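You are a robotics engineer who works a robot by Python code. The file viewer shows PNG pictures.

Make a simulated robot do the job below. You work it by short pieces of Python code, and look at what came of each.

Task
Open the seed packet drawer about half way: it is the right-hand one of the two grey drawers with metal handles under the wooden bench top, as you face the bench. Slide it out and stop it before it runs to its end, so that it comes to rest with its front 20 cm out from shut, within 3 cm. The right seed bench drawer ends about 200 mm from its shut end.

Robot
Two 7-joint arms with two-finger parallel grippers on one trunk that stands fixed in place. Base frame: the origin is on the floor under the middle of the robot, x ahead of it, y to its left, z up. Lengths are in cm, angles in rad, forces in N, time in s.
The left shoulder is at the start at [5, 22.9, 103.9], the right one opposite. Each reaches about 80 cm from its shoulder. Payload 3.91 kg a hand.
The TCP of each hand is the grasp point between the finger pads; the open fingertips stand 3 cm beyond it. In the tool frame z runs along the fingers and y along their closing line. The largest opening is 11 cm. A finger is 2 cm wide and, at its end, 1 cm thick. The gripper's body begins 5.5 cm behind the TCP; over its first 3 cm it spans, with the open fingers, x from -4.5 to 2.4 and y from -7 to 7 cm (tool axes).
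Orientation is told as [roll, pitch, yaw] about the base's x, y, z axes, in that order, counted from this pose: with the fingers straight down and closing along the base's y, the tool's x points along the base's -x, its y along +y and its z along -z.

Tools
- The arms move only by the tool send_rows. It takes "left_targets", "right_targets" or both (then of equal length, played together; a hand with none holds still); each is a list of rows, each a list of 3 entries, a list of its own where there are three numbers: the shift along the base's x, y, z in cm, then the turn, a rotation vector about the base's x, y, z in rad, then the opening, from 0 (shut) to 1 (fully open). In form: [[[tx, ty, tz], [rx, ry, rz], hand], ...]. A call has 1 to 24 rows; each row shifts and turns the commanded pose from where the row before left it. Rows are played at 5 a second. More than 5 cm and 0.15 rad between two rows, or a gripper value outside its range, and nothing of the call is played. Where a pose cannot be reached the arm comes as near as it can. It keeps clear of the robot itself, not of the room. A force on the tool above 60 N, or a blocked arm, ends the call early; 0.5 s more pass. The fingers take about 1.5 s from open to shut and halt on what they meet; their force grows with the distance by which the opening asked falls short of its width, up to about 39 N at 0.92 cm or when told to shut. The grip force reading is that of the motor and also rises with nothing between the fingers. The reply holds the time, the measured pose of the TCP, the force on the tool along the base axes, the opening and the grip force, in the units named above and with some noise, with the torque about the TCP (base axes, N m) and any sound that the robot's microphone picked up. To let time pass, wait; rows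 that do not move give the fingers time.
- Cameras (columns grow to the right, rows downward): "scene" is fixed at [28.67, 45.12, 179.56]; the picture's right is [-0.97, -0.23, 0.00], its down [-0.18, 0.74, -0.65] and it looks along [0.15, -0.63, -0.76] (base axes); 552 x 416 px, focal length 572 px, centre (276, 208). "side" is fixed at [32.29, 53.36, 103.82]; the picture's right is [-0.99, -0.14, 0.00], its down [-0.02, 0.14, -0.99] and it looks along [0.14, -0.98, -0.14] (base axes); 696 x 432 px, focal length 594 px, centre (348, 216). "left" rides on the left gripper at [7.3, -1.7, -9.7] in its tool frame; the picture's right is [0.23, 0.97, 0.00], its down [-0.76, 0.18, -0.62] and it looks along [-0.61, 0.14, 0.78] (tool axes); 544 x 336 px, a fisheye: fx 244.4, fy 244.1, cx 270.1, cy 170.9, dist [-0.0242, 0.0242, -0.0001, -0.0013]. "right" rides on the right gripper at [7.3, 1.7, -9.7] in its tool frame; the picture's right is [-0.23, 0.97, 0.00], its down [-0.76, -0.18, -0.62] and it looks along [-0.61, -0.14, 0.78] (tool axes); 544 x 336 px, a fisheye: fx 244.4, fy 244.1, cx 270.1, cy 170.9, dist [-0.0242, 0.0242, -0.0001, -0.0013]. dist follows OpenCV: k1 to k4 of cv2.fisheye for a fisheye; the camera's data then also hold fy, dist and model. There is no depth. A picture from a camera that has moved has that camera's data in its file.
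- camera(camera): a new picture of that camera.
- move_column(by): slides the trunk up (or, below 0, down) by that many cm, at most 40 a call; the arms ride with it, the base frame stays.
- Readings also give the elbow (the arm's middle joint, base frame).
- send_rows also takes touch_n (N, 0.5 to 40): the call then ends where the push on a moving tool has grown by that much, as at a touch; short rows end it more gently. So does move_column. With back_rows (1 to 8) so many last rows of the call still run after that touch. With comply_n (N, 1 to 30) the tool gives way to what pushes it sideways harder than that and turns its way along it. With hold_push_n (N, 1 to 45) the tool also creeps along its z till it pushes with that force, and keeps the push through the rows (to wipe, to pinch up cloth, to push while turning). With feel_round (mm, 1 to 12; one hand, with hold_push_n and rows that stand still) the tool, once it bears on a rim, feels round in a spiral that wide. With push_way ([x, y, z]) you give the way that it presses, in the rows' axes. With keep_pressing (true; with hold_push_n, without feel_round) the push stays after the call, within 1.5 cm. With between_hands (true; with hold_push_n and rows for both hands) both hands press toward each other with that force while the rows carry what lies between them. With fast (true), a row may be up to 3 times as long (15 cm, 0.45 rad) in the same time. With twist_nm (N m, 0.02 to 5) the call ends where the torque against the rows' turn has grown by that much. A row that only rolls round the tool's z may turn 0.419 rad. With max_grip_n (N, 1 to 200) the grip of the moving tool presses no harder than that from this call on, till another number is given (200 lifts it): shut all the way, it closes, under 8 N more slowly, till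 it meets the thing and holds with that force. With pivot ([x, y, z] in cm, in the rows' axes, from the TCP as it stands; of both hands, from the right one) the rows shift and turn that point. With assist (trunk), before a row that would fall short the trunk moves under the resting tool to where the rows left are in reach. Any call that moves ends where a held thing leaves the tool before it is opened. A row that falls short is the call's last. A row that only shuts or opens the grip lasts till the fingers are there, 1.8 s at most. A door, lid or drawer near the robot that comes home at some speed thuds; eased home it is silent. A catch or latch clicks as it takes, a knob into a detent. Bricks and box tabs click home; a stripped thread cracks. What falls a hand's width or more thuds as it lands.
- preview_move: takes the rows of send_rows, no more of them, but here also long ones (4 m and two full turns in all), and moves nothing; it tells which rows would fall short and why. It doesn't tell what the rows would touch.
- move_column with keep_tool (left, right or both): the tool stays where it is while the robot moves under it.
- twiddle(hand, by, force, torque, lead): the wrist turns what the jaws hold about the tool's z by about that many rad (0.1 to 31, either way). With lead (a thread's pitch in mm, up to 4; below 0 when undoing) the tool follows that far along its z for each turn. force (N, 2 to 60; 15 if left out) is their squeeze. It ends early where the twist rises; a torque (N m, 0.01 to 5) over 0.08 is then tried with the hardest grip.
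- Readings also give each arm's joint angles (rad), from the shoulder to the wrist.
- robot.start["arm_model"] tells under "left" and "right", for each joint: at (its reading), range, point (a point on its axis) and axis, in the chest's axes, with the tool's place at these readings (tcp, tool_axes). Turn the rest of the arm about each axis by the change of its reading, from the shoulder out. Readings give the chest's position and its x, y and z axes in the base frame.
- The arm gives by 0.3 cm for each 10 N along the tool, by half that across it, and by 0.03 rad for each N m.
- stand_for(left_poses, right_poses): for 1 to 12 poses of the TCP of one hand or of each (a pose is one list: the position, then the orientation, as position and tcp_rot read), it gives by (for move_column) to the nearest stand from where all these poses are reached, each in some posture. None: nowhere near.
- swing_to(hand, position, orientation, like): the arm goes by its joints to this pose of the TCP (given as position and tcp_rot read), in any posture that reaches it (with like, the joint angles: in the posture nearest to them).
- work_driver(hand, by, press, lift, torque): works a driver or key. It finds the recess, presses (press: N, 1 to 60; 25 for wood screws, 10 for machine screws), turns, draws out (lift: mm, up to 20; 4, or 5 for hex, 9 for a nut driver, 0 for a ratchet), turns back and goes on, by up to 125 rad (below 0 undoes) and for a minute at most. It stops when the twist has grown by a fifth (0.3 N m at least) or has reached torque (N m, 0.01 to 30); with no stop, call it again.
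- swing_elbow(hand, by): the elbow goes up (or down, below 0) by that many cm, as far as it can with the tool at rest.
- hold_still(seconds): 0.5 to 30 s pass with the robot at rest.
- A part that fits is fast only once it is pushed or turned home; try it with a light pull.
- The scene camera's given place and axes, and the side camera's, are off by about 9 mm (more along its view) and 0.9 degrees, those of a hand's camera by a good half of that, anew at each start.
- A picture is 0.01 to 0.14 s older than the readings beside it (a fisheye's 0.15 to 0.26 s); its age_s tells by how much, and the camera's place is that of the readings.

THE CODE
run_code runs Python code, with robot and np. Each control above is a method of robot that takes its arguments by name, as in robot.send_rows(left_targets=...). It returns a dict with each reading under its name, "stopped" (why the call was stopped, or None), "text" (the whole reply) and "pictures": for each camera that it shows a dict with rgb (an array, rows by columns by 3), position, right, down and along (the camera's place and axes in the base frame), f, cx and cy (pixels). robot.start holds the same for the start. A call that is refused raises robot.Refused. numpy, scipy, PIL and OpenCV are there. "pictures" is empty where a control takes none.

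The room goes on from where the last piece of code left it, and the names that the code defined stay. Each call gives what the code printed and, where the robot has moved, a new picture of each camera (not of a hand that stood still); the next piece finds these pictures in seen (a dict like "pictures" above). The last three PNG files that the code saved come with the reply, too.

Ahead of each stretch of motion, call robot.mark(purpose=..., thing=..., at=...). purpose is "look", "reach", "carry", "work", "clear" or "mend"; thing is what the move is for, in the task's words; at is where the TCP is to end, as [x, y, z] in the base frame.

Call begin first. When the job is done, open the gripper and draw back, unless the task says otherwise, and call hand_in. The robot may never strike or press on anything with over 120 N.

Request:
begin()

```text
The code runs in /workdir/runs/start0.
clock: 0.0
left_position: [44.71, -2.2, 99.62]
left_tcp_rot: [0.0, 0.001, 0.001]
left_wrist_force: [0.4, -0.6, 0.8]
left_ft_torque: [-0.01, -0.04, -0.02]
left_width: 10.97
left_grasp_force: 0.1
left_joint angles: [1.714, 0.124, -1.279, 1.4, 1.665, -1.897, 1.314]
left_elbow: [35.76, 24.53, 108.77]
right_position: [43.13, -38.25, 93.52]
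right_tcp_rot: [0.0, 0.001, 0.0]
right_wrist_force: [0.5, 0.2, -0.3]
right_ft_torque: [0.02, -0.02, 0.0]
right_width: 11.02
right_grasp_force: 0.0
right_joint angles: [1.194, 1.141, -0.805, 1.758, -1.655, 2.011, -2.604]
right_elbow: [18.96, -50.49, 99.78]
trunk travel left (down, up): [-25.9, 24.4]
chest position: [0.0, 0.07, 103.82]
chest axes: [[1.0, 0.0, 0.0], [0.0, 1.0, 0.0], [0.0, 0.0, 1.0]]
at 0 s; pictures: scene, right, left, side
```

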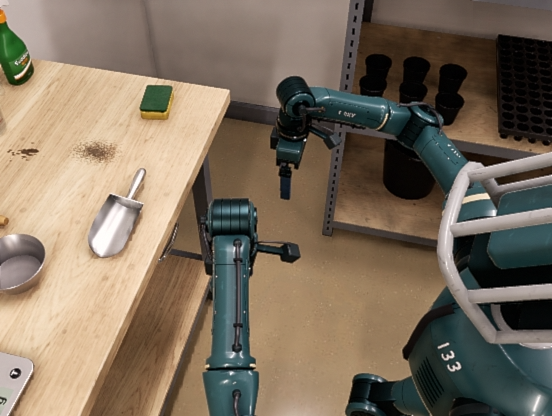

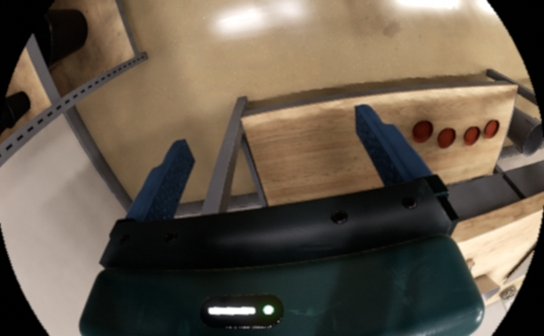

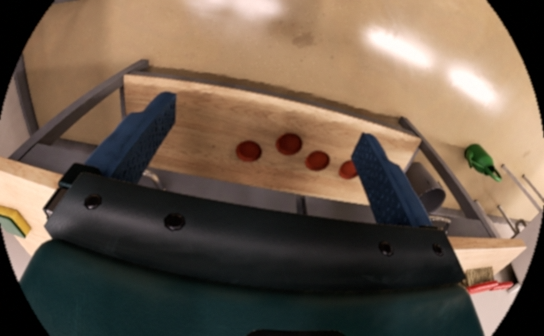

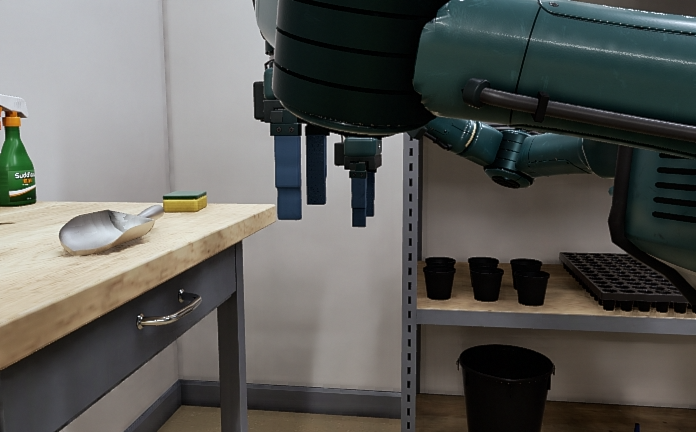

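```python
from PIL import Image
import cv2
S=robot.start
print(S.keys())
P=S['pictures']
for k,v in P.items():
    print(k,{a:b for a,b in v.items() if a!='rgb'})
def crop(p,box,s,name):
    im=Image.fromarray(np.asarray(p['rgb']).astype(np.uint8)).crop(box)
    im=im.resize((int(im.width*s),int(im.height*s)),Image.BICUBIC); im.save(name)
crop(P['scene'],(130,180,250,300),8,'a.png')
crop(P['side'],(100,220,280,360),6,'b.png')
crop(P['left'],(0,0,544,336),2.5,'c.png')
print(S['arm_model'])
```

```text
dict_keys(['stopped', 'text', 'clock', 'left_position', 'left_tcp_rot', 'left_wrist_force', 'left_ft_torque', 'left_width', 'left_grasp_force', 'left_joint angles', 'left_elbow', 'right_position', 'right_tcp_rot', 'right_wrist_force', 'right_ft_torque', 'right_width', 'right_grasp_force', 'right_joint angles', 'right_elbow', 'trunk travel left (down, up)', 'chest position', 'chest axes', 'pictures', 'arm_model'])
scene {'position': array([ 28.67,  45.12, 179.56]), 'right': array([-0.9731, -0.2303,  0.    ]), 'down': array([-0.1758,  0.7427, -0.6462]), 'along': array([ 0.1488, -0.6288, -0.7632]), 'f': 571.5, 'cx': 276.0, 'cy': 208.0, 'age_s': 0.046}
right {'position': array([ 35.81, -36.52, 103.26]), 'right': array([2.279e-01, 9.737e-01, 5.000e-04]), 'down': array([ 0.7612, -0.1784,  0.6234]), 'along': array([ 0.6071, -0.1417, -0.7818]), 'f': 244.4, 'cx': 270.1, 'cy': 170.9, 'fy': 244.1, 'dist': array([-0.0242,  0.0242, -0.0001, -0.0013]), 'model': 'fisheye', 'age_s': 0.255}
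left {'position': array([ 37.54,  -3.78, 109.55]), 'right': array([-0.2281,  0.9736, -0.0015]), 'down': array([0.7619, 0.1794, 0.6224]), 'along': array([ 0.6063,  0.1408, -0.7827]), 'f': 244.4, 'cx': 270.1, 'cy': 170.9, 'fy': 244.1, 'dist': array([-0.0242,  0.0242, -0.0001, -0.0013]), 'model': 'fisheye', 'age_s': 0.211}
side {'position': array([ 32.29,  53.36, 103.82]), 'right': array([-0.9899, -0.142 ,  0.    ]), 'down': array([-0.0195,  0.1358, -0.9905]), 'along': array([ 0.1407, -0.9805, -0.1372]), 'f': 593.5, 'cx': 348.0, 'cy': 216.0, 'age_s': 0.084}
{'left': {'at': [1.71461, 0.12357, -1.2795, 1.4001, 1.66504, -1.89735, 1.31406], 'range': [[-1.15192, 2.96706], [-0.40143, 2.56563], [-2.56563, 2.56563], [0.03491, 2.51327], [-2.86234, 2.86234], [-2.00713, 2.00713], [-3.00197, 3.00197]], 'point': [[5.0, 16.46, 0.0], [5.0, 22.9, 0.0], [14.13, 24.05, 1.32], [35.6, 24.82, 5.01], [39.83, 16.59, 8.27], [44.75, -2.09, 14.82], [44.75, -2.09, 9.32]], 'axis': [[0.0, -1.0, 0.0], [-0.1433, 0.0, 0.9897], [-0.9821, -0.1233, -0.1422], [0.1723, -0.285, -0.9429], [-0.2414, 0.9158, -0.3209], [-0.967, -0.2549, 0.0001], [0.0001, 0.0001, 1.0]], 'slides': [False, False, False, False, False, False, False], 'tcp': [44.75, -2.09, -4.18], 'tool_axes': [[-1.0, -0.001, 0.0001], [-0.001, 1.0, -0.0001], [-0.0001, -0.0001, -1.0]]}, 'right': {'at': [1.19433, 1.14092, -0.80495, 1.75685, -1.65492, 2.00992, -2.60403], 'range': [[-1.15192, 2.96706], [-0.40143, 2.56563], [-2.56563, 2.56563], [0.03491, 2.51327], [-2.86234, 2.86234], [-2.00713, 2.00713], [-3.00197, 3.00197]], 'point': [[5.0, -16.46, 0.0], [5.0, -22.9, 0.0], [8.6, -31.35, -1.43], [18.74, -50.48, -3.94], [27.29, -47.7, -0.01], [43.15, -38.25, 8.66], [43.15, -38.25, 3.16]], 'axis': [[0.0, -1.0, 0.0], [-0.3677, 0.0, -0.93], [0.3876, -0.909, -0.1532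], [-0.321, -0.2889, 0.9019], [0.7775, 0.4634, 0.4251], [-0.5119, 0.859, -0.0001], [0.0, -0.0001, -1.0]], 'slides': [False, False, False, False, False, False, False], 'tcp': [43.15, -38.25, -10.34], 'tool_axes': [[-1.0, 0.0001, 0.0], [0.0001, 1.0, -0.0001], [0.0, -0.0001, -1.0]]}}
at 0 s; pictures: a.png, b.png, c.png
```

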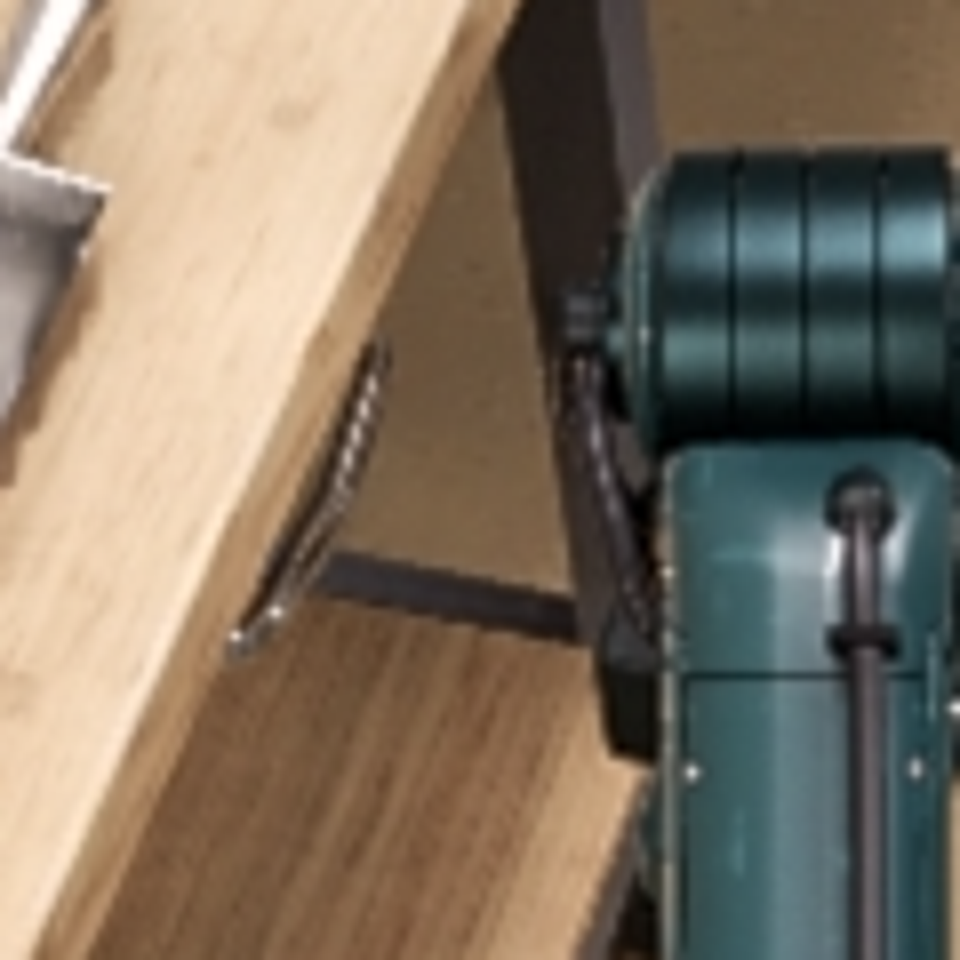

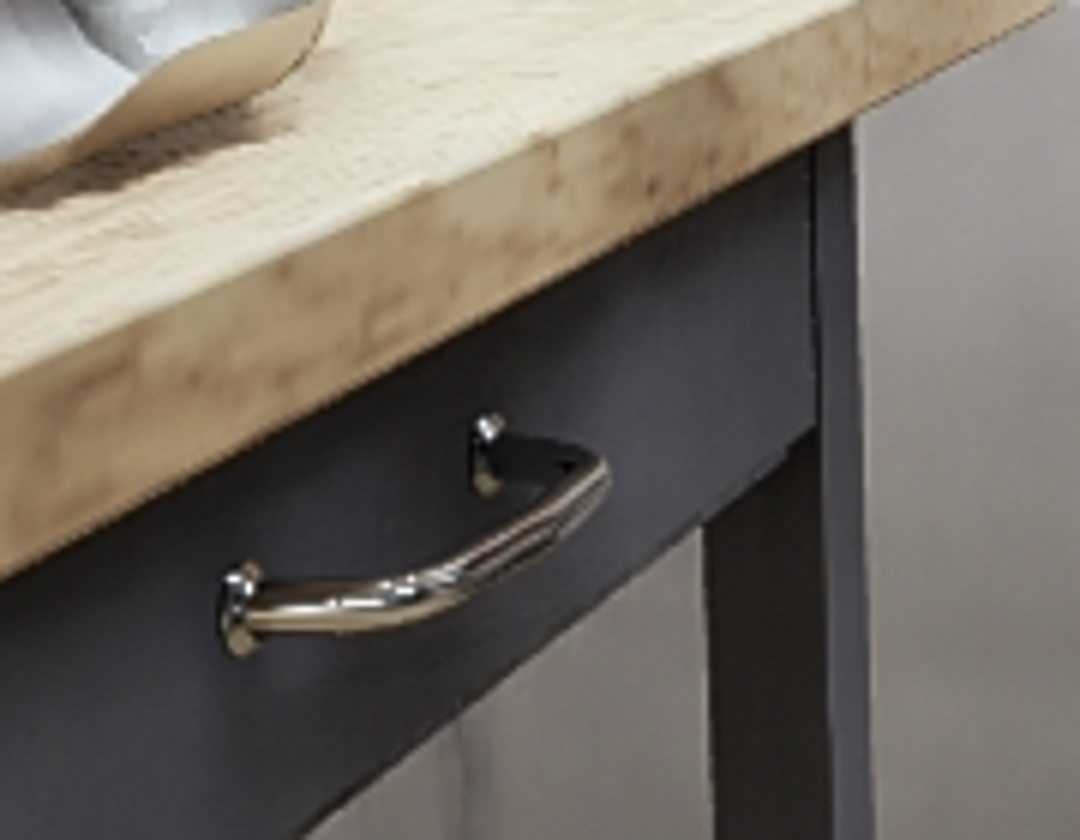

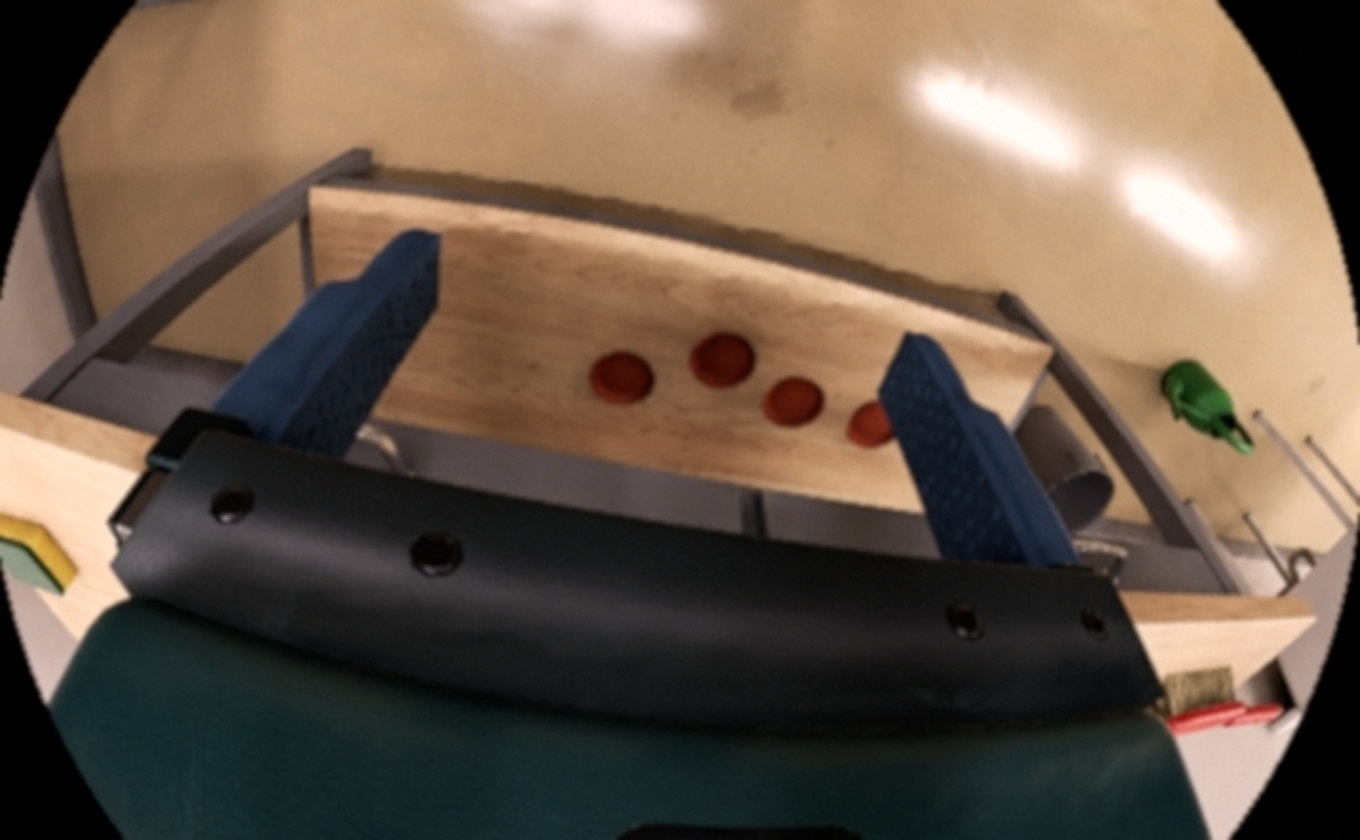

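```python
def ray(p,u,v):
    if p.get('model')=='fisheye':
        K=np.array([[p['f'],0,p['cx']],[0,p['fy'],p['cy']],[0,0,1]])
        xd=(u-p['cx'])/p['f']; yd=(v-p['cy'])/p['fy']; td=np.hypot(xd,yd)
        k=p['dist']; t=td
        for _ in range(30):
            t=td/(1+k[0]*t**2+k[1]*t**4+k[2]*t**6+k[3]*t**8)
        c=np.array([np.sin(t)*xd/td,np.sin(t)*yd/td,np.cos(t)])
    else:
        c=np.array([(u-p['cx'])/p['f'],(v-p['cy'])/p['f'],1])
    d=c[0]*np.array(p['right'])+c[1]*np.array(p['down'])+c[2]*np.array(p['along'])
    return np.array(p['position'],float),d/np.linalg.norm(d)
def proj(p,X):
    d=np.array(X,float)-p['position']
    c=np.array([d@p['right'],d@p['down'],d@p['along']])
    if p.get('model')=='fisheye':
        r=np.hypot(c[0],c[1]); t=np.arctan2(r,c[2]);k=p['dist']
        td=t*(1+k[0]*t**2+k[1]*t**4+k[2]*t**6+k[3]*t**8)
        return np.array([p['cx']+p['f']*td*c[0]/r,p['cy']+p['fy']*td*c[1]/r])
    return np.array([p['cx']+p['f']*c[0]/c[2],p['cy']+p['f']*c[1]/c[2]])
def tri(*rs):
    A=np.zeros((3,3));b=np.zeros(3)
    for o,d in rs:
        M=np.eye(3)-np.outer(d,d);A+=M;b+=M@o
    X=np.linalg.solve(A,b)
    return X.round(2),[round(float(np.linalg.norm(np.cross(X-o,d))),2) for o,d in rs]
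def onplane(r,ax,val):
    o,d=r; return (o+d*(val-o[ax])/d[ax]).round(2)
sc,sd,L,R=P['scene'],P['side'],P['left'],P['right']
print('corner',tri(ray(sc,230,90),ray(sd,276,205)))
print('handle near bend',tri(ray(sc,130+275/8,180+615/8),ray(sd,100+400/6,220+600/6)))
print('handle far bend',tri(ray(sc,130+375/8,180+370/8),ray(sd,100+595/6,220+470/6)))
print('handle mid',tri(ray(sc,130+335/8,180+500/8),ray(sd,100+525/6,220+535/6)))
print('sponge',tri(ray(sc,167,112),ray(sd,198,198)))
for k in ['left','right']:
    X=S[k+'_position']; print(k,proj(sc,X),proj(sd,X))
    for sy in(-1,1):
        Y=np.array(X)+[0,6*sy,-3]; print('  tip',proj(sc,Y),proj(sd,Y))
crop(sc,(0,0,552,416),2.5,'a.png');crop(sd,(0,0,696,432),2,'b.png');crop(R,(0,0,544,336),2.5,'c.png')
```

```text
corner (array([ 65.25, -64.31,  89.42]), [1.11, 1.11])
handle near bend (array([ 67.77, -18.88,  79.22]), [0.63, 0.63])
handle far bend (array([ 67.11, -26.99,  80.01]), [1.22, 1.22])
handle mid (array([ 66.93, -22.71,  79.64]), [1.07, 1.07])
sponge (array([ 76.08, -49.8 ,  92.25]), [1.14, 1.14])
left [247.0989831  292.00756082] [301.97226056 178.1004489 ]
  tip [256.82449073 272.37230389] [314.57847805 202.16837875]
  tip [238.01664841 333.23464625] [287.21453213 217.84033987]
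right [300.3784227  165.87950339] [362.57553103 200.32550619]
  tip [305.4607074  156.50950683] [366.75410226 214.24347605]
  tip [294.03320389 196.12738825] [357.69626947 225.0865777 ]
at 0 s; pictures: a.png, b.png, c.png
```

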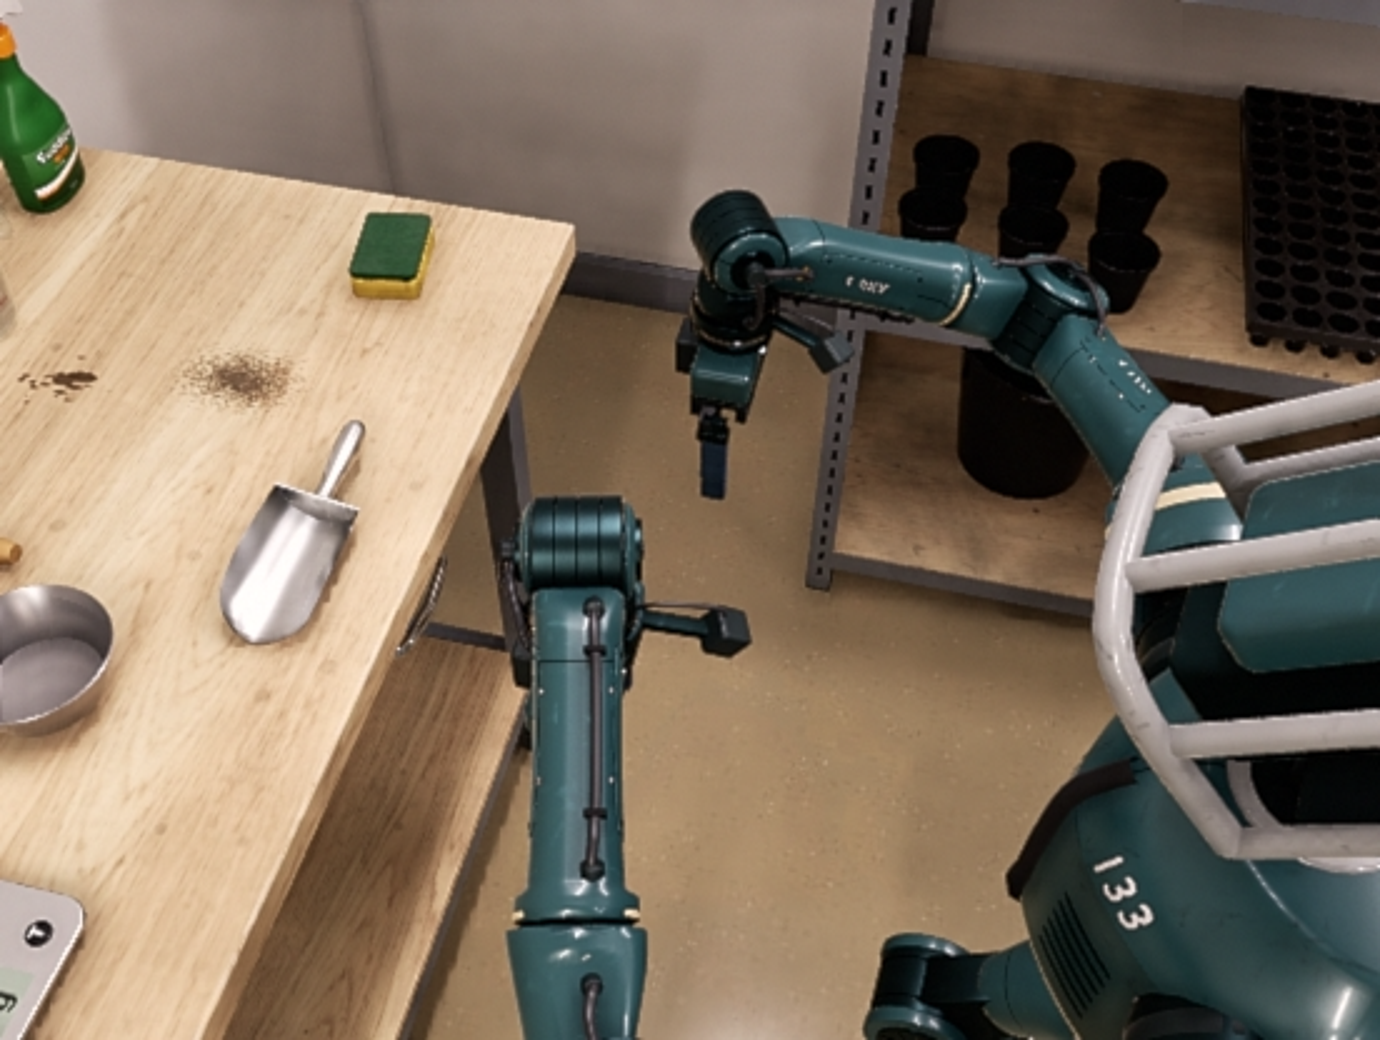

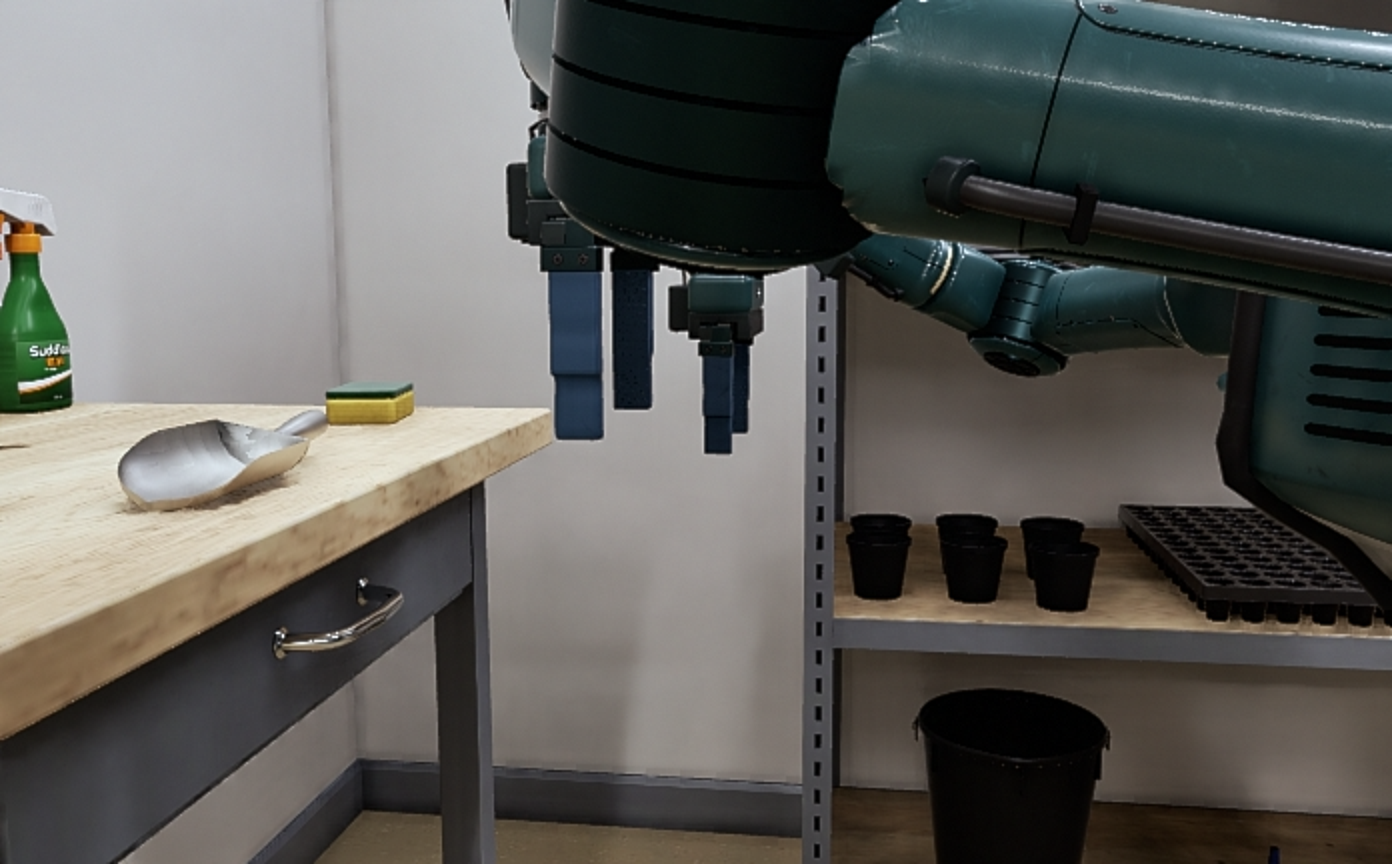

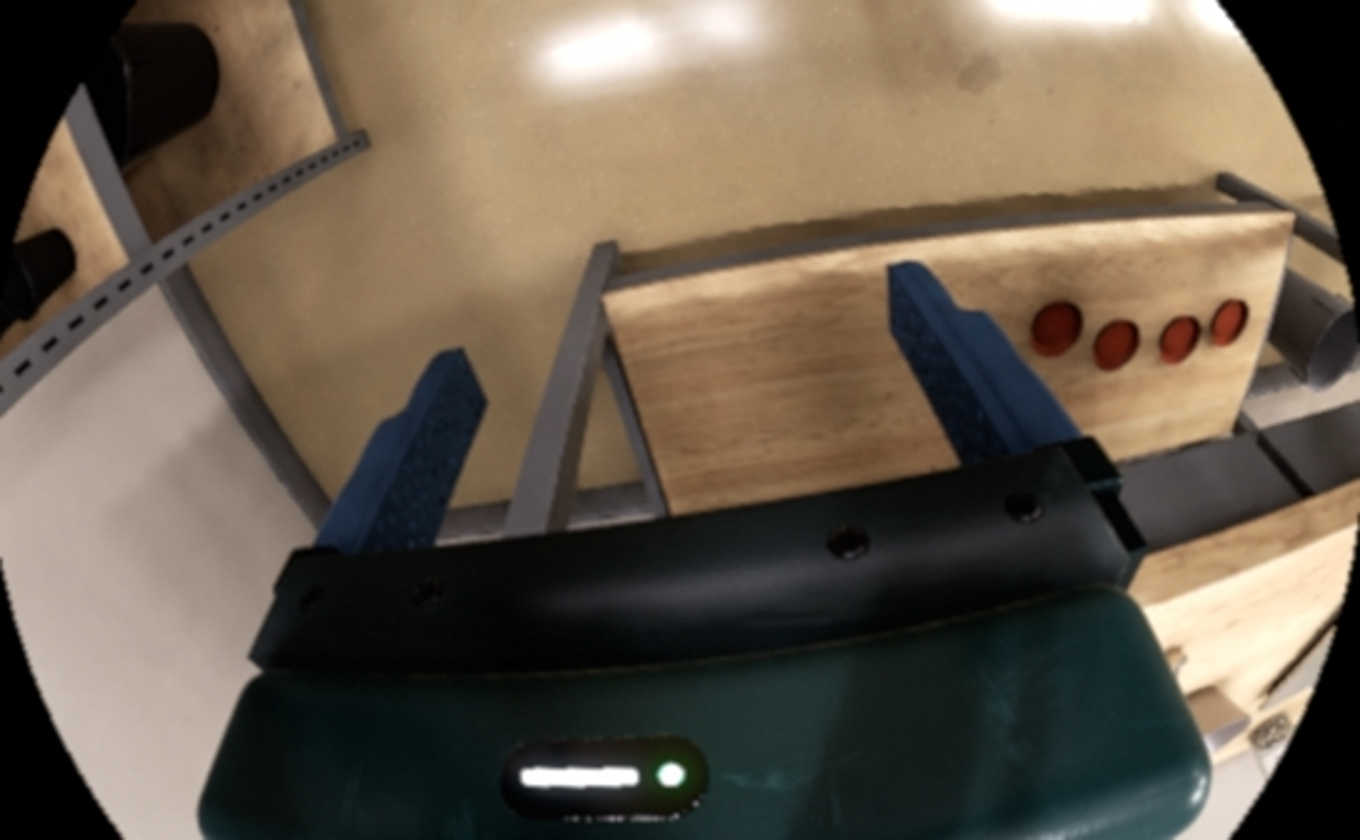

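```python
from scipy.optimize import least_squares
from scipy.spatial.transform import Rotation as Ro
def adj(p,e):
    q=dict(p);Q=Ro.from_rotvec(e[3:]).as_matrix()
    q['position']=np.array(p['position'])+e[:3]
    for k in('right','down','along'): q[k]=Q@np.array(p[k])
    return q
def linedist(p,uv,A,dirn):
    o,d=ray(p,*uv); n=np.cross(A-o,dirn); n/=np.linalg.norm(n); return (d@n)*p['f']
lp=np.array(S['left_position']);rp=np.array(S['right_position'])
def res(x):
    a,b,l,r=adj(sc,x[0:6]),adj(sd,x[6:12]),adj(L,x[12:18]),adj(R,x[18:24])
    C=x[24:27];yaw=x[27]; ey=np.array([-np.sin(yaw),np.cos(yaw),0]);ex=np.array([np.cos(yaw),np.sin(yaw),0]);ez=np.array([0,0,1.])
    th=x[28]; H=x[29:32]
    out=[]
    for i,s in zip(range(4),(1,1,.55,.55)):
        out+=list(x[6*i:6*i+3]/(0.6*s))+list(x[6*i+3:6*i+6]/(0.01*s))
    out+=list(proj(b,lp+[0,6.5,-3])-[289.5,219.5])+list(proj(b,lp+[0,-5.5,-3])-[316.5,204.5])
    out+=list(proj(b,rp+[0,6.5,-3])-[358.8,226.7])+list(proj(a,rp+[0,6.5,-3])-[285.3,199])
    out+=list(proj(a,C)-[229.8,90])+list(proj(b,C)-[275.5,204.5])
    for uv in[(330/2.5,735/2.5),(195/2.5,1038/2.5),(130+310/8,180+350/8)]: out.append(linedist(a,uv,C,ey)/1.5)
    for uv in[(90/2.5,150/2.5),(330/2.5,187/2.5)]: out.append(linedist(a,uv,C,ex))
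    for uv in[(0,327),(100,220+382/6),(100+560/6,220+135/6)]: out.append(linedist(b,uv,C,ey)/1.5)
    for uv in[(0,369.5),(100,220+580/6),(100+850/6,220+120/6)]: out.append(linedist(b,uv,C-th*ez,ey))
    for uv in[(130+90/8,300),(130+500/8,180+60/8),(220/2.5,1038/2.5)]: out.append(linedist(a,uv,C-th*ez,ey))
    for uv in[(1130/2.5,592/2.5),(1290/2.5,597/2.5),(20/2.5,398/2.5),(150/2.5,437/2.5)]: out.append(linedist(l,uv,C-th*ez,ey))
    for uv in[(1150/2.5,553/2.5),(1340/2.5,485/2.5)]: out.append(linedist(r,uv,C-th*ez,ey))
    # shelf corners
    S1=x[32:35]; S2=S1+ey*x[35]
    out+=list(proj(l,S1)-np.array([309,186])/2.5)+list(proj(r,S1)-np.array([603,294])/2.5)
    out+=list(proj(l,S2)-np.array([1053,348])/2.5)+list(proj(r,S2)-np.array([1294,212])/2.5)
    out+=list((proj(a,H)-[130+335/8,180+500/8])/2)+list((proj(b,H)-[100+525/6,220+535/6])/2)
    return np.array(out)
x0=np.r_[np.zeros(24),65,-64,90,0,4,67,-23,80,70,-50,20,130]
f=least_squares(res,x0);x=f.x
print(f.cost,x[:24].reshape(4,6).round(3),x[24:].round(3));print(f.fun[24:].round(1))
cov=np.linalg.inv(f.jac.T@f.jac);print(np.sqrt(np.diag(cov))[24:].round(3))
E=x[:24].reshape(4,6).copy()
a,b=adj(sc,E[0]),adj(sd,E[1])
for n,uv in dict(nearfoot=(238,608),farfoot=(485,455),nearbend=(400,600),farbend=(595,470)).items():
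    print(n,onplane(ray(b,100+uv[0]/6,220+uv[1]/6),2,x[31]))
```

```text
10.417484688582922 [[-0.539 -0.045 -0.088 -0.005  0.007 -0.006]
 [ 0.27   0.229  0.163  0.     0.001 -0.   ]
 [ 0.171 -0.038 -0.155  0.002 -0.006 -0.006]
 [-0.222  0.039  0.173  0.002  0.006  0.006]] [ 6.47070e+01 -6.51940e+01  8.92600e+01 -8.00000e-03  3.37400e+00
  6.63540e+01 -2.32150e+01  7.95370e+01  6.89730e+01 -5.43440e+01
  2.68850e+01  1.27465e+02]
[-0.1  0.6 -0.1 -0.6  0.3 -0.3  0.2  0.1  0.3  0.3  0.2  0.9  2.   0.6
 -0.4 -0.3  0.  -0.2 -0.6 -0.5  0.6 -0.2 -0.  -0.9 -1.  -0.1 -0.1  0.1
  0.2  0.5 -0.6  0.1  0.   0.5 -0.2 -0.5 -0.6  0.9  0.4 -1.   0.1 -0.
 -0.1 -0. ]
[3.140e-01 7.960e-01 2.900e-01 4.000e-03 1.250e-01 4.540e-01 8.320e-01
 5.350e-01 1.138e+00 1.144e+00 2.593e+00 4.026e+00]
nearfoot [ 70.33 -17.12  79.54]
farfoot [ 70.15 -29.66  79.54]
nearbend [ 67.07 -18.16  79.54]
farbend [ 66.86 -28.74  79.54]
at 0 s; pictures: none, as the robot has not moved
```

```python
print('shelf post',onplane(ray(a,328,235),2,0))
R0=np.diag([-1.,1,-1])
def toolR(rpy): return Ro.from_euler('xyz',rpy).as_matrix()@R0
def rpyof(Rt): return Ro.from_matrix(Rt@R0.T).as_euler('xyz')
def goalR(side,tilt):
    z=np.array([np.cos(tilt),0,-np.sin(tilt)]); xx=np.array([0,side,0.]); return np.c_[xx,np.cross(z,xx),z]
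Rc=toolR(S['right_tcp_rot'])
for side in(1,-1):
  for tilt in (0,0.25):
    G=goalR(side,tilt); rv=Ro.from_matrix(G@Rc.T).as_rotvec()
    g=np.array([65.8,-23.3,79.6]); pre=g-9*G[:,2]
    rows=[[list(pre-rp),list(rv),0.45],[list(g-pre),[0,0,0],0.45],[[-20,0,0],[0,0,0],0.45],[list(-8*G[:,2]),[0,0,0],0.45]]
    r=robot.preview_move(right_targets=rows); print(side,tilt,rv.round(2),r['text'],'\n')
print(r.keys())
```

```text
shelf post [ 37.93 -95.31   0.  ]
1 0 [ 1.21 -1.21 -1.21] right hand would fall short: row 1, 2, 3, 4 (row 1: the arm would meet the robot's body; short by 0.4 cm and 0.035 rad; another posture of the arm reaches the last pose; with assist the robot looks for a place from which the rows are in reach) 

1 0.25 [ 1.02 -1.02 -1.32] right hand would fall short: row 1, 2, 3, 4 (row 1: joint 5 at its end (1 is at the shoulder); short by 3.1 cm and 0.262 rad; another posture of the arm reaches the last pose; with assist the robot looks for a place from which the rows are in reach) 

-1 0 [-1.21 -1.21  1.21] right hand would fall short: row 1, 2, 3, 4 (row 1: joint 3, 5 at its end (1 is at the shoulder); short by 7.5 cm and 0.646 rad; another posture of the arm reaches the last pose; with assist the robot looks for a place from which the rows are in reach) 

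-1 0.25 [-1.02 -1.02  1.32] right hand would fall short: row 1, 2, 3, 4 (row 1: joint 5 at its end (1 is at the shoulder); short by 5.6 cm and 0.471 rad; another posture of the arm reaches the last pose; with assist the robot looks for a place from which the rows are in reach) 

dict_keys(['stopped', 'text', 'right hand would fall short', 'pictures'])
at 0 s; pictures: scene, side
```

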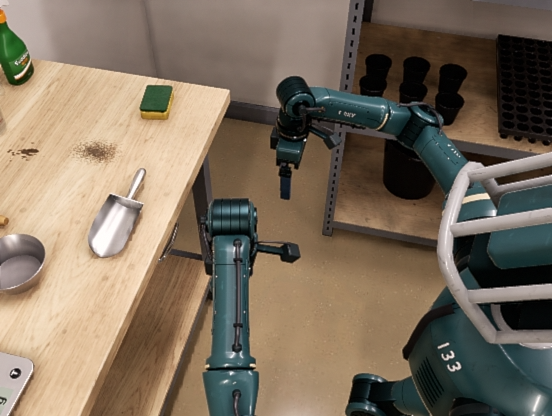

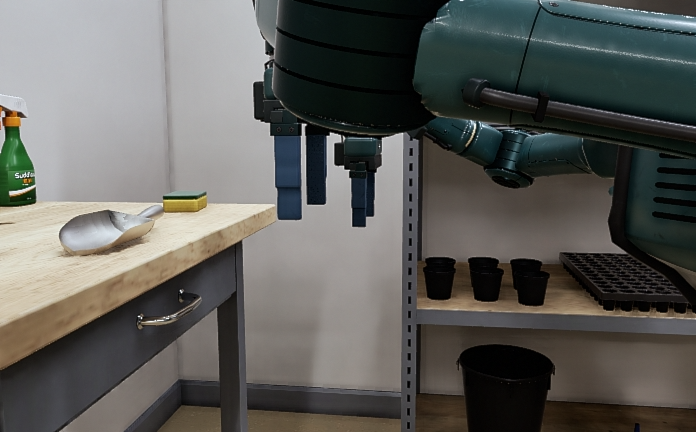

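```python
AM=S['arm_model']
def fk(q,h='right',chest=np.array([0,0,103.82])):
    m=AM[h];Rm=np.eye(3);t=np.zeros(3);pts=[]
    for i in range(7):
        p=np.array(m['point'][i]);ax=np.array(m['axis'][i]);ax=ax/np.linalg.norm(ax)
        pts.append(Rm@p+t+chest)
        Q=Ro.from_rotvec(ax*(q[i]-m['at'][i])).as_matrix()
        t=t+Rm@(p-Q@p);Rm=Rm@Q
    return Rm@np.array(m['tcp'])+t+chest,Rm@np.array(m['tool_axes']).T,np.array(pts)
def ik(p,G,q0,h='right',chest=np.array([0,0,103.82]),w=0.02,qr=None):
    rg=np.array(AM[h]['range']); qr=q0 if qr is None else qr
    def r(q):
        P_,R_,_=fk(q,h,chest);return np.r_[P_-p,20*Ro.from_matrix(R_@G.T).as_rotvec(),w*(q-qr)]
    f=least_squares(r,np.clip(q0,rg[:,0]+.02,rg[:,1]-.02),bounds=(rg[:,0],rg[:,1]),max_nfev=60)
    return f.x,np.linalg.norm(f.fun[:6])
q0=np.array(S['right_joint angles'])
rng=np.random.default_rng(0);rg=np.array(AM['right']['range'])
np.set_printoptions(precision=2,suppress=True,linewidth=160)
for side in(1,-1):
    G=goalR(side,0);pre=np.array([56.8,-23.3,79.6]);sol=[]
    for i in range(14):
        q,e=ik(pre,G,q0 if i==0 else rng.uniform(rg[:,0],rg[:,1]))
        if e<.05: sol.append((np.linalg.norm(q-q0),q))
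    for d,q in sorted(sol,key=lambda s:s[0]): print(side,round(d,2),q,fk(q)[2][3])
```

```text
1 2.78 [ 0.09 -0.31  0.28  1.81 -2.49  0.41 -2.52] [  9.67 -14.03  74.42]
1 2.78 [ 0.09 -0.28  0.25  1.81 -2.52  0.4  -2.46] [  9.49 -14.73  74.19]
1 2.79 [ 0.13 -0.4   0.37  1.81 -2.4   0.48 -2.7 ] [ 10.47 -11.46  75.46]
1 2.79 [ 0.13 -0.4   0.37  1.81 -2.4   0.48 -2.7 ] [ 10.47 -11.46  75.46]
1 2.8 [ 0.07 -0.22  0.2   1.81 -2.61  0.36 -2.31] [  9.1  -16.54  73.69]
1 2.91 [ 0.05 -0.09  0.09  1.81 -2.86  0.31 -1.93] [  8.61 -20.23  73.08]
1 2.91 [ 0.05 -0.09  0.09  1.81 -2.86  0.31 -1.93] [  8.61 -20.23  73.08]
1 2.91 [ 0.05 -0.09  0.09  1.81 -2.86  0.31 -1.93] [  8.61 -20.23  73.08]
1 3.33 [ 0.97  0.9  -1.61  1.81 -0.74 -1.07 -2.7 ] [ 22.17 -45.87  91.87]
1 3.41 [ 1.06  0.89 -1.74  1.81 -0.72 -1.11 -2.64] [ 23.23 -45.75  93.31]
1 5.31 [ 0.05  0.12 -0.09  1.81  2.86  0.31 -1.17] [  8.61 -26.58  73.19]
1 5.67 [ 1.47  0.76 -2.29  1.81  2.57  1.31  0.77] [ 28.33 -43.09 100.16]
1 5.88 [ 0.08  0.29 -0.23  1.81 -0.59 -0.38  2.44] [  9.32 -31.31  74.23]
1 6.35 [ 0.23  0.61 -0.58  1.81 -0.83 -0.62  3.  ] [ 12.58 -39.65  78.78]
-1 3.52 [ 0.05  0.01  0.    1.81  0.01 -0.29 -1.56] [  8.47 -23.34  72.95]
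-1 3.69 [ 0.06 -0.14  0.12  1.81  0.38 -0.32 -2.08] [  8.74 -18.94  73.24]
-1 4.1 [ 0.13 -0.4   0.37  1.81  0.74 -0.48 -2.7 ] [ 10.47 -11.46  75.46]
-1 4.24 [ 0.47  0.8  -0.95  1.81  2.31  0.82 -3.  ] [ 16.37 -43.93  83.99]
-1 4.75 [ 0.05 -0.09  0.09  1.81 -2.86  0.31  1.21] [  8.61 -20.23  73.08]
-1 4.77 [ 1.22  0.86 -1.94  1.81 -0.68 -1.18  0.59] [ 25.   -45.24  95.7 ]
-1 6.86 [ 0.05  0.12 -0.09  1.81  2.86  0.31  1.97] [  8.61 -26.58  73.19]
at 0 s; pictures: none, as the robot has not moved
```

```python
pre=np.array([56.,-23.3,79.6])
cands={}
for side,seed in[(1,[0.97,0.9,-1.61,1.81,-0.74,-1.07,-2.7]),(-1,[0.97,0.9,-1.61,1.81,-0.74,-1.07,0.44]),(-1,[0.47,0.8,-0.95,1.81,-0.83,-0.82,0.14]),(-1,[0.23,0.61,-0.58,1.81,-0.83,-0.62,-0.14]),(-1,[0.08,0.29,-0.23,1.81,-0.59,-0.38,-0.7])]:
    G=goalR(side,0);q,e=ik(pre,G,np.array(seed));cands[len(cands)]=q
    print('side',side,q,round(e,3),'elbow',fk(q)[2][3])
    for s in np.linspace(0,1,7):
        p,Rt,pts=fk(q0+(q-q0)*s);print('    ',p,Rt[:,2],'cam',p+Rt@[7.3,1.7,-9.7])
    qq=q
    for X in(66,56,46,38):
        qq,e=ik(np.array([X,-23.3,79.6]),G,qq);print('  x',X,qq,round(e,3),fk(qq)[2][3])
print(robot.stand_for(right_poses=[list(p)+list(rpyof(goalR(-1,0))) for p in([56,-23.3,79.6],[66,-23.3,79.6],[46,-23.3,79.6],[38,-23.3,79.6])])['text'])
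```

```text
side 1 [ 0.96  0.91 -1.62  1.84 -0.75 -1.09 -2.7 ] 0.0 elbow [ 21.8  -46.15  91.89]
     [ 43.12 -38.24  93.47] [-0. -0. -1.] cam [ 35.83 -36.54 103.17]
     [ 48.02 -28.55  89.37] [ 0.18  0.36 -0.92] cam [ 38.97 -30.83  97.33]
     [ 51.18 -20.01  88.05] [ 0.32  0.66 -0.68] cam [ 41.   -24.5   93.19]
     [ 53.86 -14.9   88.14] [ 0.49  0.79 -0.37] cam [ 42.59 -19.04  90.56]
     [ 56.41 -14.18  87.47] [ 0.71  0.7  -0.11] cam [ 44.27 -15.59  88.41]
     [ 57.73 -17.44  84.54] [0.91 0.41 0.01] cam [ 45.84 -14.62  85.52]
     [ 56.  -23.3  79.6] [ 1.  0. -0.] cam [ 46.3 -16.   81.3]
  x 66 [ 1.05  0.72 -1.58  1.44 -0.71 -0.87 -2.62] 0.0 [ 26.47 -41.72  91.58]
  x 56 [ 0.96  0.91 -1.62  1.84 -0.75 -1.09 -2.7 ] 0.0 [ 21.83 -46.15  91.93]
  x 46 [ 0.84  1.05 -1.69  2.14 -0.88 -1.29 -2.74] 0.0 [ 17.53 -48.87  92.27]
  x 38 [ 0.71  1.13 -1.78  2.32 -1.05 -1.45 -2.76] 0.0 [ 14.44 -50.17  92.31]
side -1 [ 0.96  0.91 -1.61  1.84 -0.75 -1.09  0.44] 0.0 elbow [ 21.8  -46.15  91.89]
     [ 43.12 -38.24  93.47] [-0. -0. -1.] cam [ 35.83 -36.54 103.17]
     [ 48.02 -28.55  89.37] [ 0.18  0.36 -0.92] cam [ 40.34 -27.55  98.88]
     [ 51.18 -20.01  88.05] [ 0.32  0.66 -0.68] cam [ 44.85 -20.88  98.51]
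     [ 53.86 -14.9   88.14] [ 0.49  0.79 -0.37] cam [ 49.48 -19.56  98.6 ]
     [ 56.42 -14.18  87.47] [ 0.71  0.7  -0.11] cam [ 52.59 -23.01  95.08]
     [ 57.73 -17.44  84.54] [0.91 0.41 0.01] cam [ 51.69 -27.76  87.22]
     [ 56.  -23.3  79.6] [ 1.  0. -0.] cam [ 46.3 -30.6  77.9]
  x 66 [ 1.05  0.72 -1.58  1.44 -0.71 -0.87  0.52] 0.0 [ 26.47 -41.72  91.57]
  x 56 [ 0.96  0.91 -1.62  1.84 -0.75 -1.09  0.44] 0.0 [ 21.82 -46.15  91.92]
  x 46 [ 0.84  1.05 -1.69  2.14 -0.88 -1.29  0.41] 0.0 [ 17.53 -48.87  92.27]
  x 38 [ 0.71  1.13 -1.78  2.32 -1.05 -1.45  0.38] 0.0 [ 14.43 -50.17  92.31]
side -1 [ 0.45  0.81 -0.95  1.84 -0.84 -0.84  0.14] 0.0 elbow [ 15.88 -44.24  84.04]
     [ 43.12 -38.24  93.47] [-0. -0. -1.] cam [ 35.83 -36.54 103.17]
     [ 47.7  -28.73  89.33] [ 0.17  0.37 -0.91] cam [ 39.92 -28.13  98.78]
     [ 50.7  -20.32  88.22] [ 0.3   0.69 -0.66] cam [ 43.94 -21.72  98.35]
     [ 53.31 -15.31  88.82] [ 0.47  0.82 -0.32] cam [ 48.2  -20.28  98.79]
     [ 55.9  -14.7   88.73] [ 0.69  0.72 -0.03] cam [ 51.45 -23.56  95.93]
     [ 57.45 -17.93  85.83] [0.91 0.42 0.09] cam [ 51.25 -28.23  88.19]
     [ 56.  -23.3  79.6] [1. 0. 0.] cam [ 46.3 -30.6  77.9]
  x 66 [ 0.66  0.61 -0.94  1.44 -0.83 -0.63  0.16] 0.0 [ 21.95 -39.42  83.71]
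  x 56 [ 0.45  0.81 -0.94  1.84 -0.84 -0.83  0.13] 0.0 [ 15.79 -44.17  83.92]
  x 46 [ 0.23  0.97 -0.97  2.14 -0.96 -1.02  0.18] 0.0 [ 10.36 -47.58  85.74]
  x 38 [ 0.05  1.08 -1.04  2.32 -1.14 -1.18  0.24] 0.0 [  6.79 -49.5   87.88]
side -1 [ 0.21  0.62 -0.58  1.84 -0.83 -0.63 -0.14] 0.0 elbow [ 11.97 -39.94  78.8 ]
     [ 43.12 -38.24  93.47] [-0. -0. -1.] cam [ 35.83 -36.54 103.17]
     [ 47.45 -27.88  89.47] [ 0.15  0.4  -0.91] cam [ 39.61 -27.92  98.89]
     [ 50.05 -18.81  88.81] [ 0.26  0.73 -0.63] cam [ 43.04 -21.16  98.59]
     [ 52.42 -13.6   90.09] [ 0.42  0.87 -0.25] cam [ 46.94 -19.37  99.4 ]
     [ 55.18 -13.34  90.46] [0.65 0.76 0.06] cam [ 50.45 -22.61  96.94]
     [ 57.17 -17.3   87.24] [0.89 0.43 0.16] cam [ 50.93 -27.69  89.07]
     [ 56.  -23.3  79.6] [1. 0. 0.] cam [ 46.3 -30.6  77.9]
  x 66 [ 0.47  0.44 -0.58  1.44 -0.83 -0.45 -0.15] 0.0 [ 19.41 -35.26  79.24]
  x 56 [ 0.23  0.65 -0.62  1.84 -0.84 -0.66 -0.09] 0.0 [ 12.45 -40.66  79.45]
  x 46 [-0.    0.84 -0.67  2.14 -0.98 -0.86  0.04] 0.0 [  6.48 -45.13  82.17]
  x 38 [-0.21  0.98 -0.74  2.32 -1.17 -1.02  0.16] 0.0 [  2.64 -47.84  85.45]
side -1 [ 0.05  0.29 -0.23  1.84 -0.6  -0.38 -0.7 ] 0.0 elbow [  8.57 -31.44  74.17]
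     [ 43.12 -38.24  93.47] [-0. -0. -1.] cam [ 35.83 -36.54 103.17]
     [ 46.85 -25.72  90.21] [ 0.1   0.46 -0.88] cam [ 38.98 -27.3   99.48]
     [ 48.41 -15.26  91.17] [ 0.15  0.83 -0.53] cam [ 41.21 -20.01  99.89]
     [ 50.37 -10.16  94.33] [ 0.29  0.95 -0.07] cam [ 44.41 -18.01 101.62]
     [ 53.8  -11.3   95.47] [0.56 0.78 0.29] cam [ 48.45 -21.49  99.7 ]
     [ 56.89 -16.88  90.77] [0.86 0.4  0.32] cam [ 50.25 -27.18  91.11]
     [ 56.  -23.3  79.6] [1. 0. 0.] cam [ 46.3 -30.6  77.9]
  x 66 [ 0.37  0.22 -0.25  1.44 -0.6  -0.28 -0.7 ] 0.0 [ 17.71 -29.16  76.17]
  x 56 [ 0.07  0.36 -0.29  1.84 -0.68 -0.43 -0.56] 0.0 [  9.03 -33.25  74.81]
  x 46 [-0.21  0.55 -0.35  2.14 -0.93 -0.58 -0.26] 0.001 [  1.19 -38.56  77.26]
  x 38 [-0.42  0.77 -0.46  2.32 -1.2  -0.79  0.04] 0.001 [ -2.68 -43.95  82.31]
by: 0.0
at 0 s; pictures: scene, side
```

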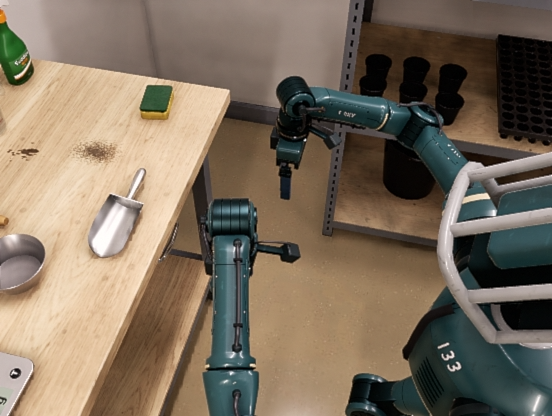

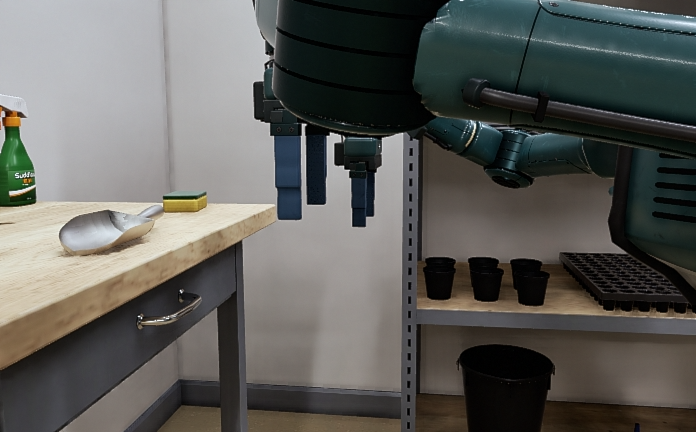

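```python
pre=np.array([55.,-23.3,79.6])
for side,seed in[(1,cands[0]),(-1,cands[2])]:
    G=goalR(side,0);q,e=ik(pre,G,seed)
    rows=[];pp,Rp=rp,Rc;tot=0;mx=0
    N=20
    for i in range(1,N+1):
        p,Rt,_=fk(q0+(q-q0)*i/N); rv=Ro.from_matrix(Rt@Rp.T).as_rotvec();tot+=np.linalg.norm(rv)
        mx=max(mx,max((p+Rt@[0,s*6.5,3])[0] for s in(1,-1)))
        rows.append([list(p-pp),list(rv),0.45]);pp,Rp=p,Rt
    rows+=[[[11,0,0],[0,0,0],.45],[[-20,0,0],[0,0,0],0],[[-8,0,0],[0,0,0],.45]]
    print(side,q,tot,mx,robot.preview_move(right_targets=rows)['text'])
```

```text
1 [ 0.95  0.93 -1.62  1.87 -0.76 -1.11 -2.71] 2.5177454019078005 59.958870704110375 every row is in reach
-1 [ 0.43  0.83 -0.95  1.87 -0.84 -0.85  0.14] 4.399796105994471 62.05009337152814 every row is in reach
at 0 s; pictures: scene, side
```

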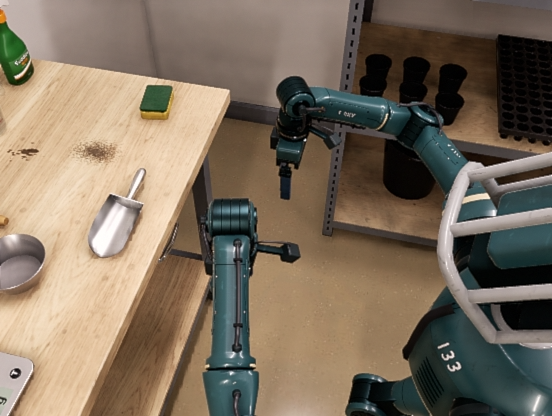

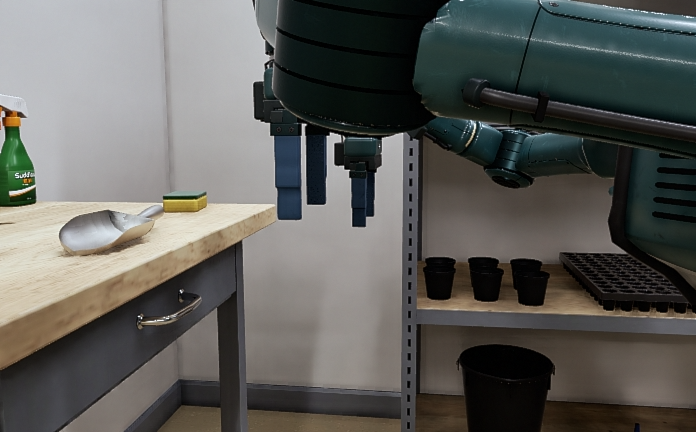

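```python
pre=np.array([56.,-23.3,79.6]);G=goalR(1,0);q,e=ik(pre,G,cands[0])
ss=np.linspace(0,1,201);Rs=[fk(q0+(q-q0)*s)[1] for s in ss]
arc=np.r_[0,np.cumsum([Ro.from_matrix(Rs[i+1]@Rs[i].T).magnitude() for i in range(200)])]
w=np.r_[.4,.8,np.ones(17),.8,.5,.25];u=np.cumsum(w)/w.sum()
rows=[];pp,Rp=rp,Rc
for ui in u:
    p,Rt,_=fk(q0+(q-q0)*np.interp(ui*arc[-1],arc,ss));rv=Ro.from_matrix(Rt@Rp.T).as_rotvec()
    rows.append([(p-pp).tolist(),rv.tolist(),float(max(0.4,1-0.9*ui))]);pp,Rp=p,Rt
print(max(np.linalg.norm(r[0]) for r in rows),max(np.linalg.norm(r[1]) for r in rows))
t=robot.preview_move(right_targets=rows)['text'];print(t)
if 'every row is in reach' in t:
    robot.mark(purpose='reach',thing='handle of the seed packet drawer',at=pre.tolist())
    r=robot.send_rows(right_targets=rows);print(r['text'])
```

```text
3.501557478975597 0.1271445975368955
every row is in reach
clock: 5.6
left_position: [44.71, -2.2, 99.61]
left_tcp_rot: [0.0, 0.001, 0.001]
left_wrist_force: [-0.4, -0.5, 0.3]
left_ft_torque: [0.05, 0.0, 0.03]
left_width: 10.97
left_grasp_force: 0.1
left_joint angles: [1.716, 0.124, -1.279, 1.4, 1.665, -1.899, 1.314]
left_elbow: [35.76, 24.53, 108.77]
right_position: [56.13, -23.25, 79.63]
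right_tcp_rot: [1.575, 0.0, -1.57]
right_wrist_force: [-0.8, 1.1, -0.9]
right_ft_torque: [-0.02, 0.01, -0.02]
right_width: 4.41
right_grasp_force: 0.1
right_joint angles: [0.979, 0.908, -1.642, 1.84, -0.749, -1.1, -2.688]
right_elbow: [22.14, -45.74, 92.15]
right joints allow a turn about the tool's z of: [6.283, -0.698]
trunk travel left (down, up): [-25.9, 24.4]
chest position: [0.02, -0.08, 103.9]
chest axes: [[1.0, 0.0, 0.0], [0.0, 1.0, -0.0001], [0.0, 0.0001, 1.0]]
at 6 s; pictures: scene, right, side
```

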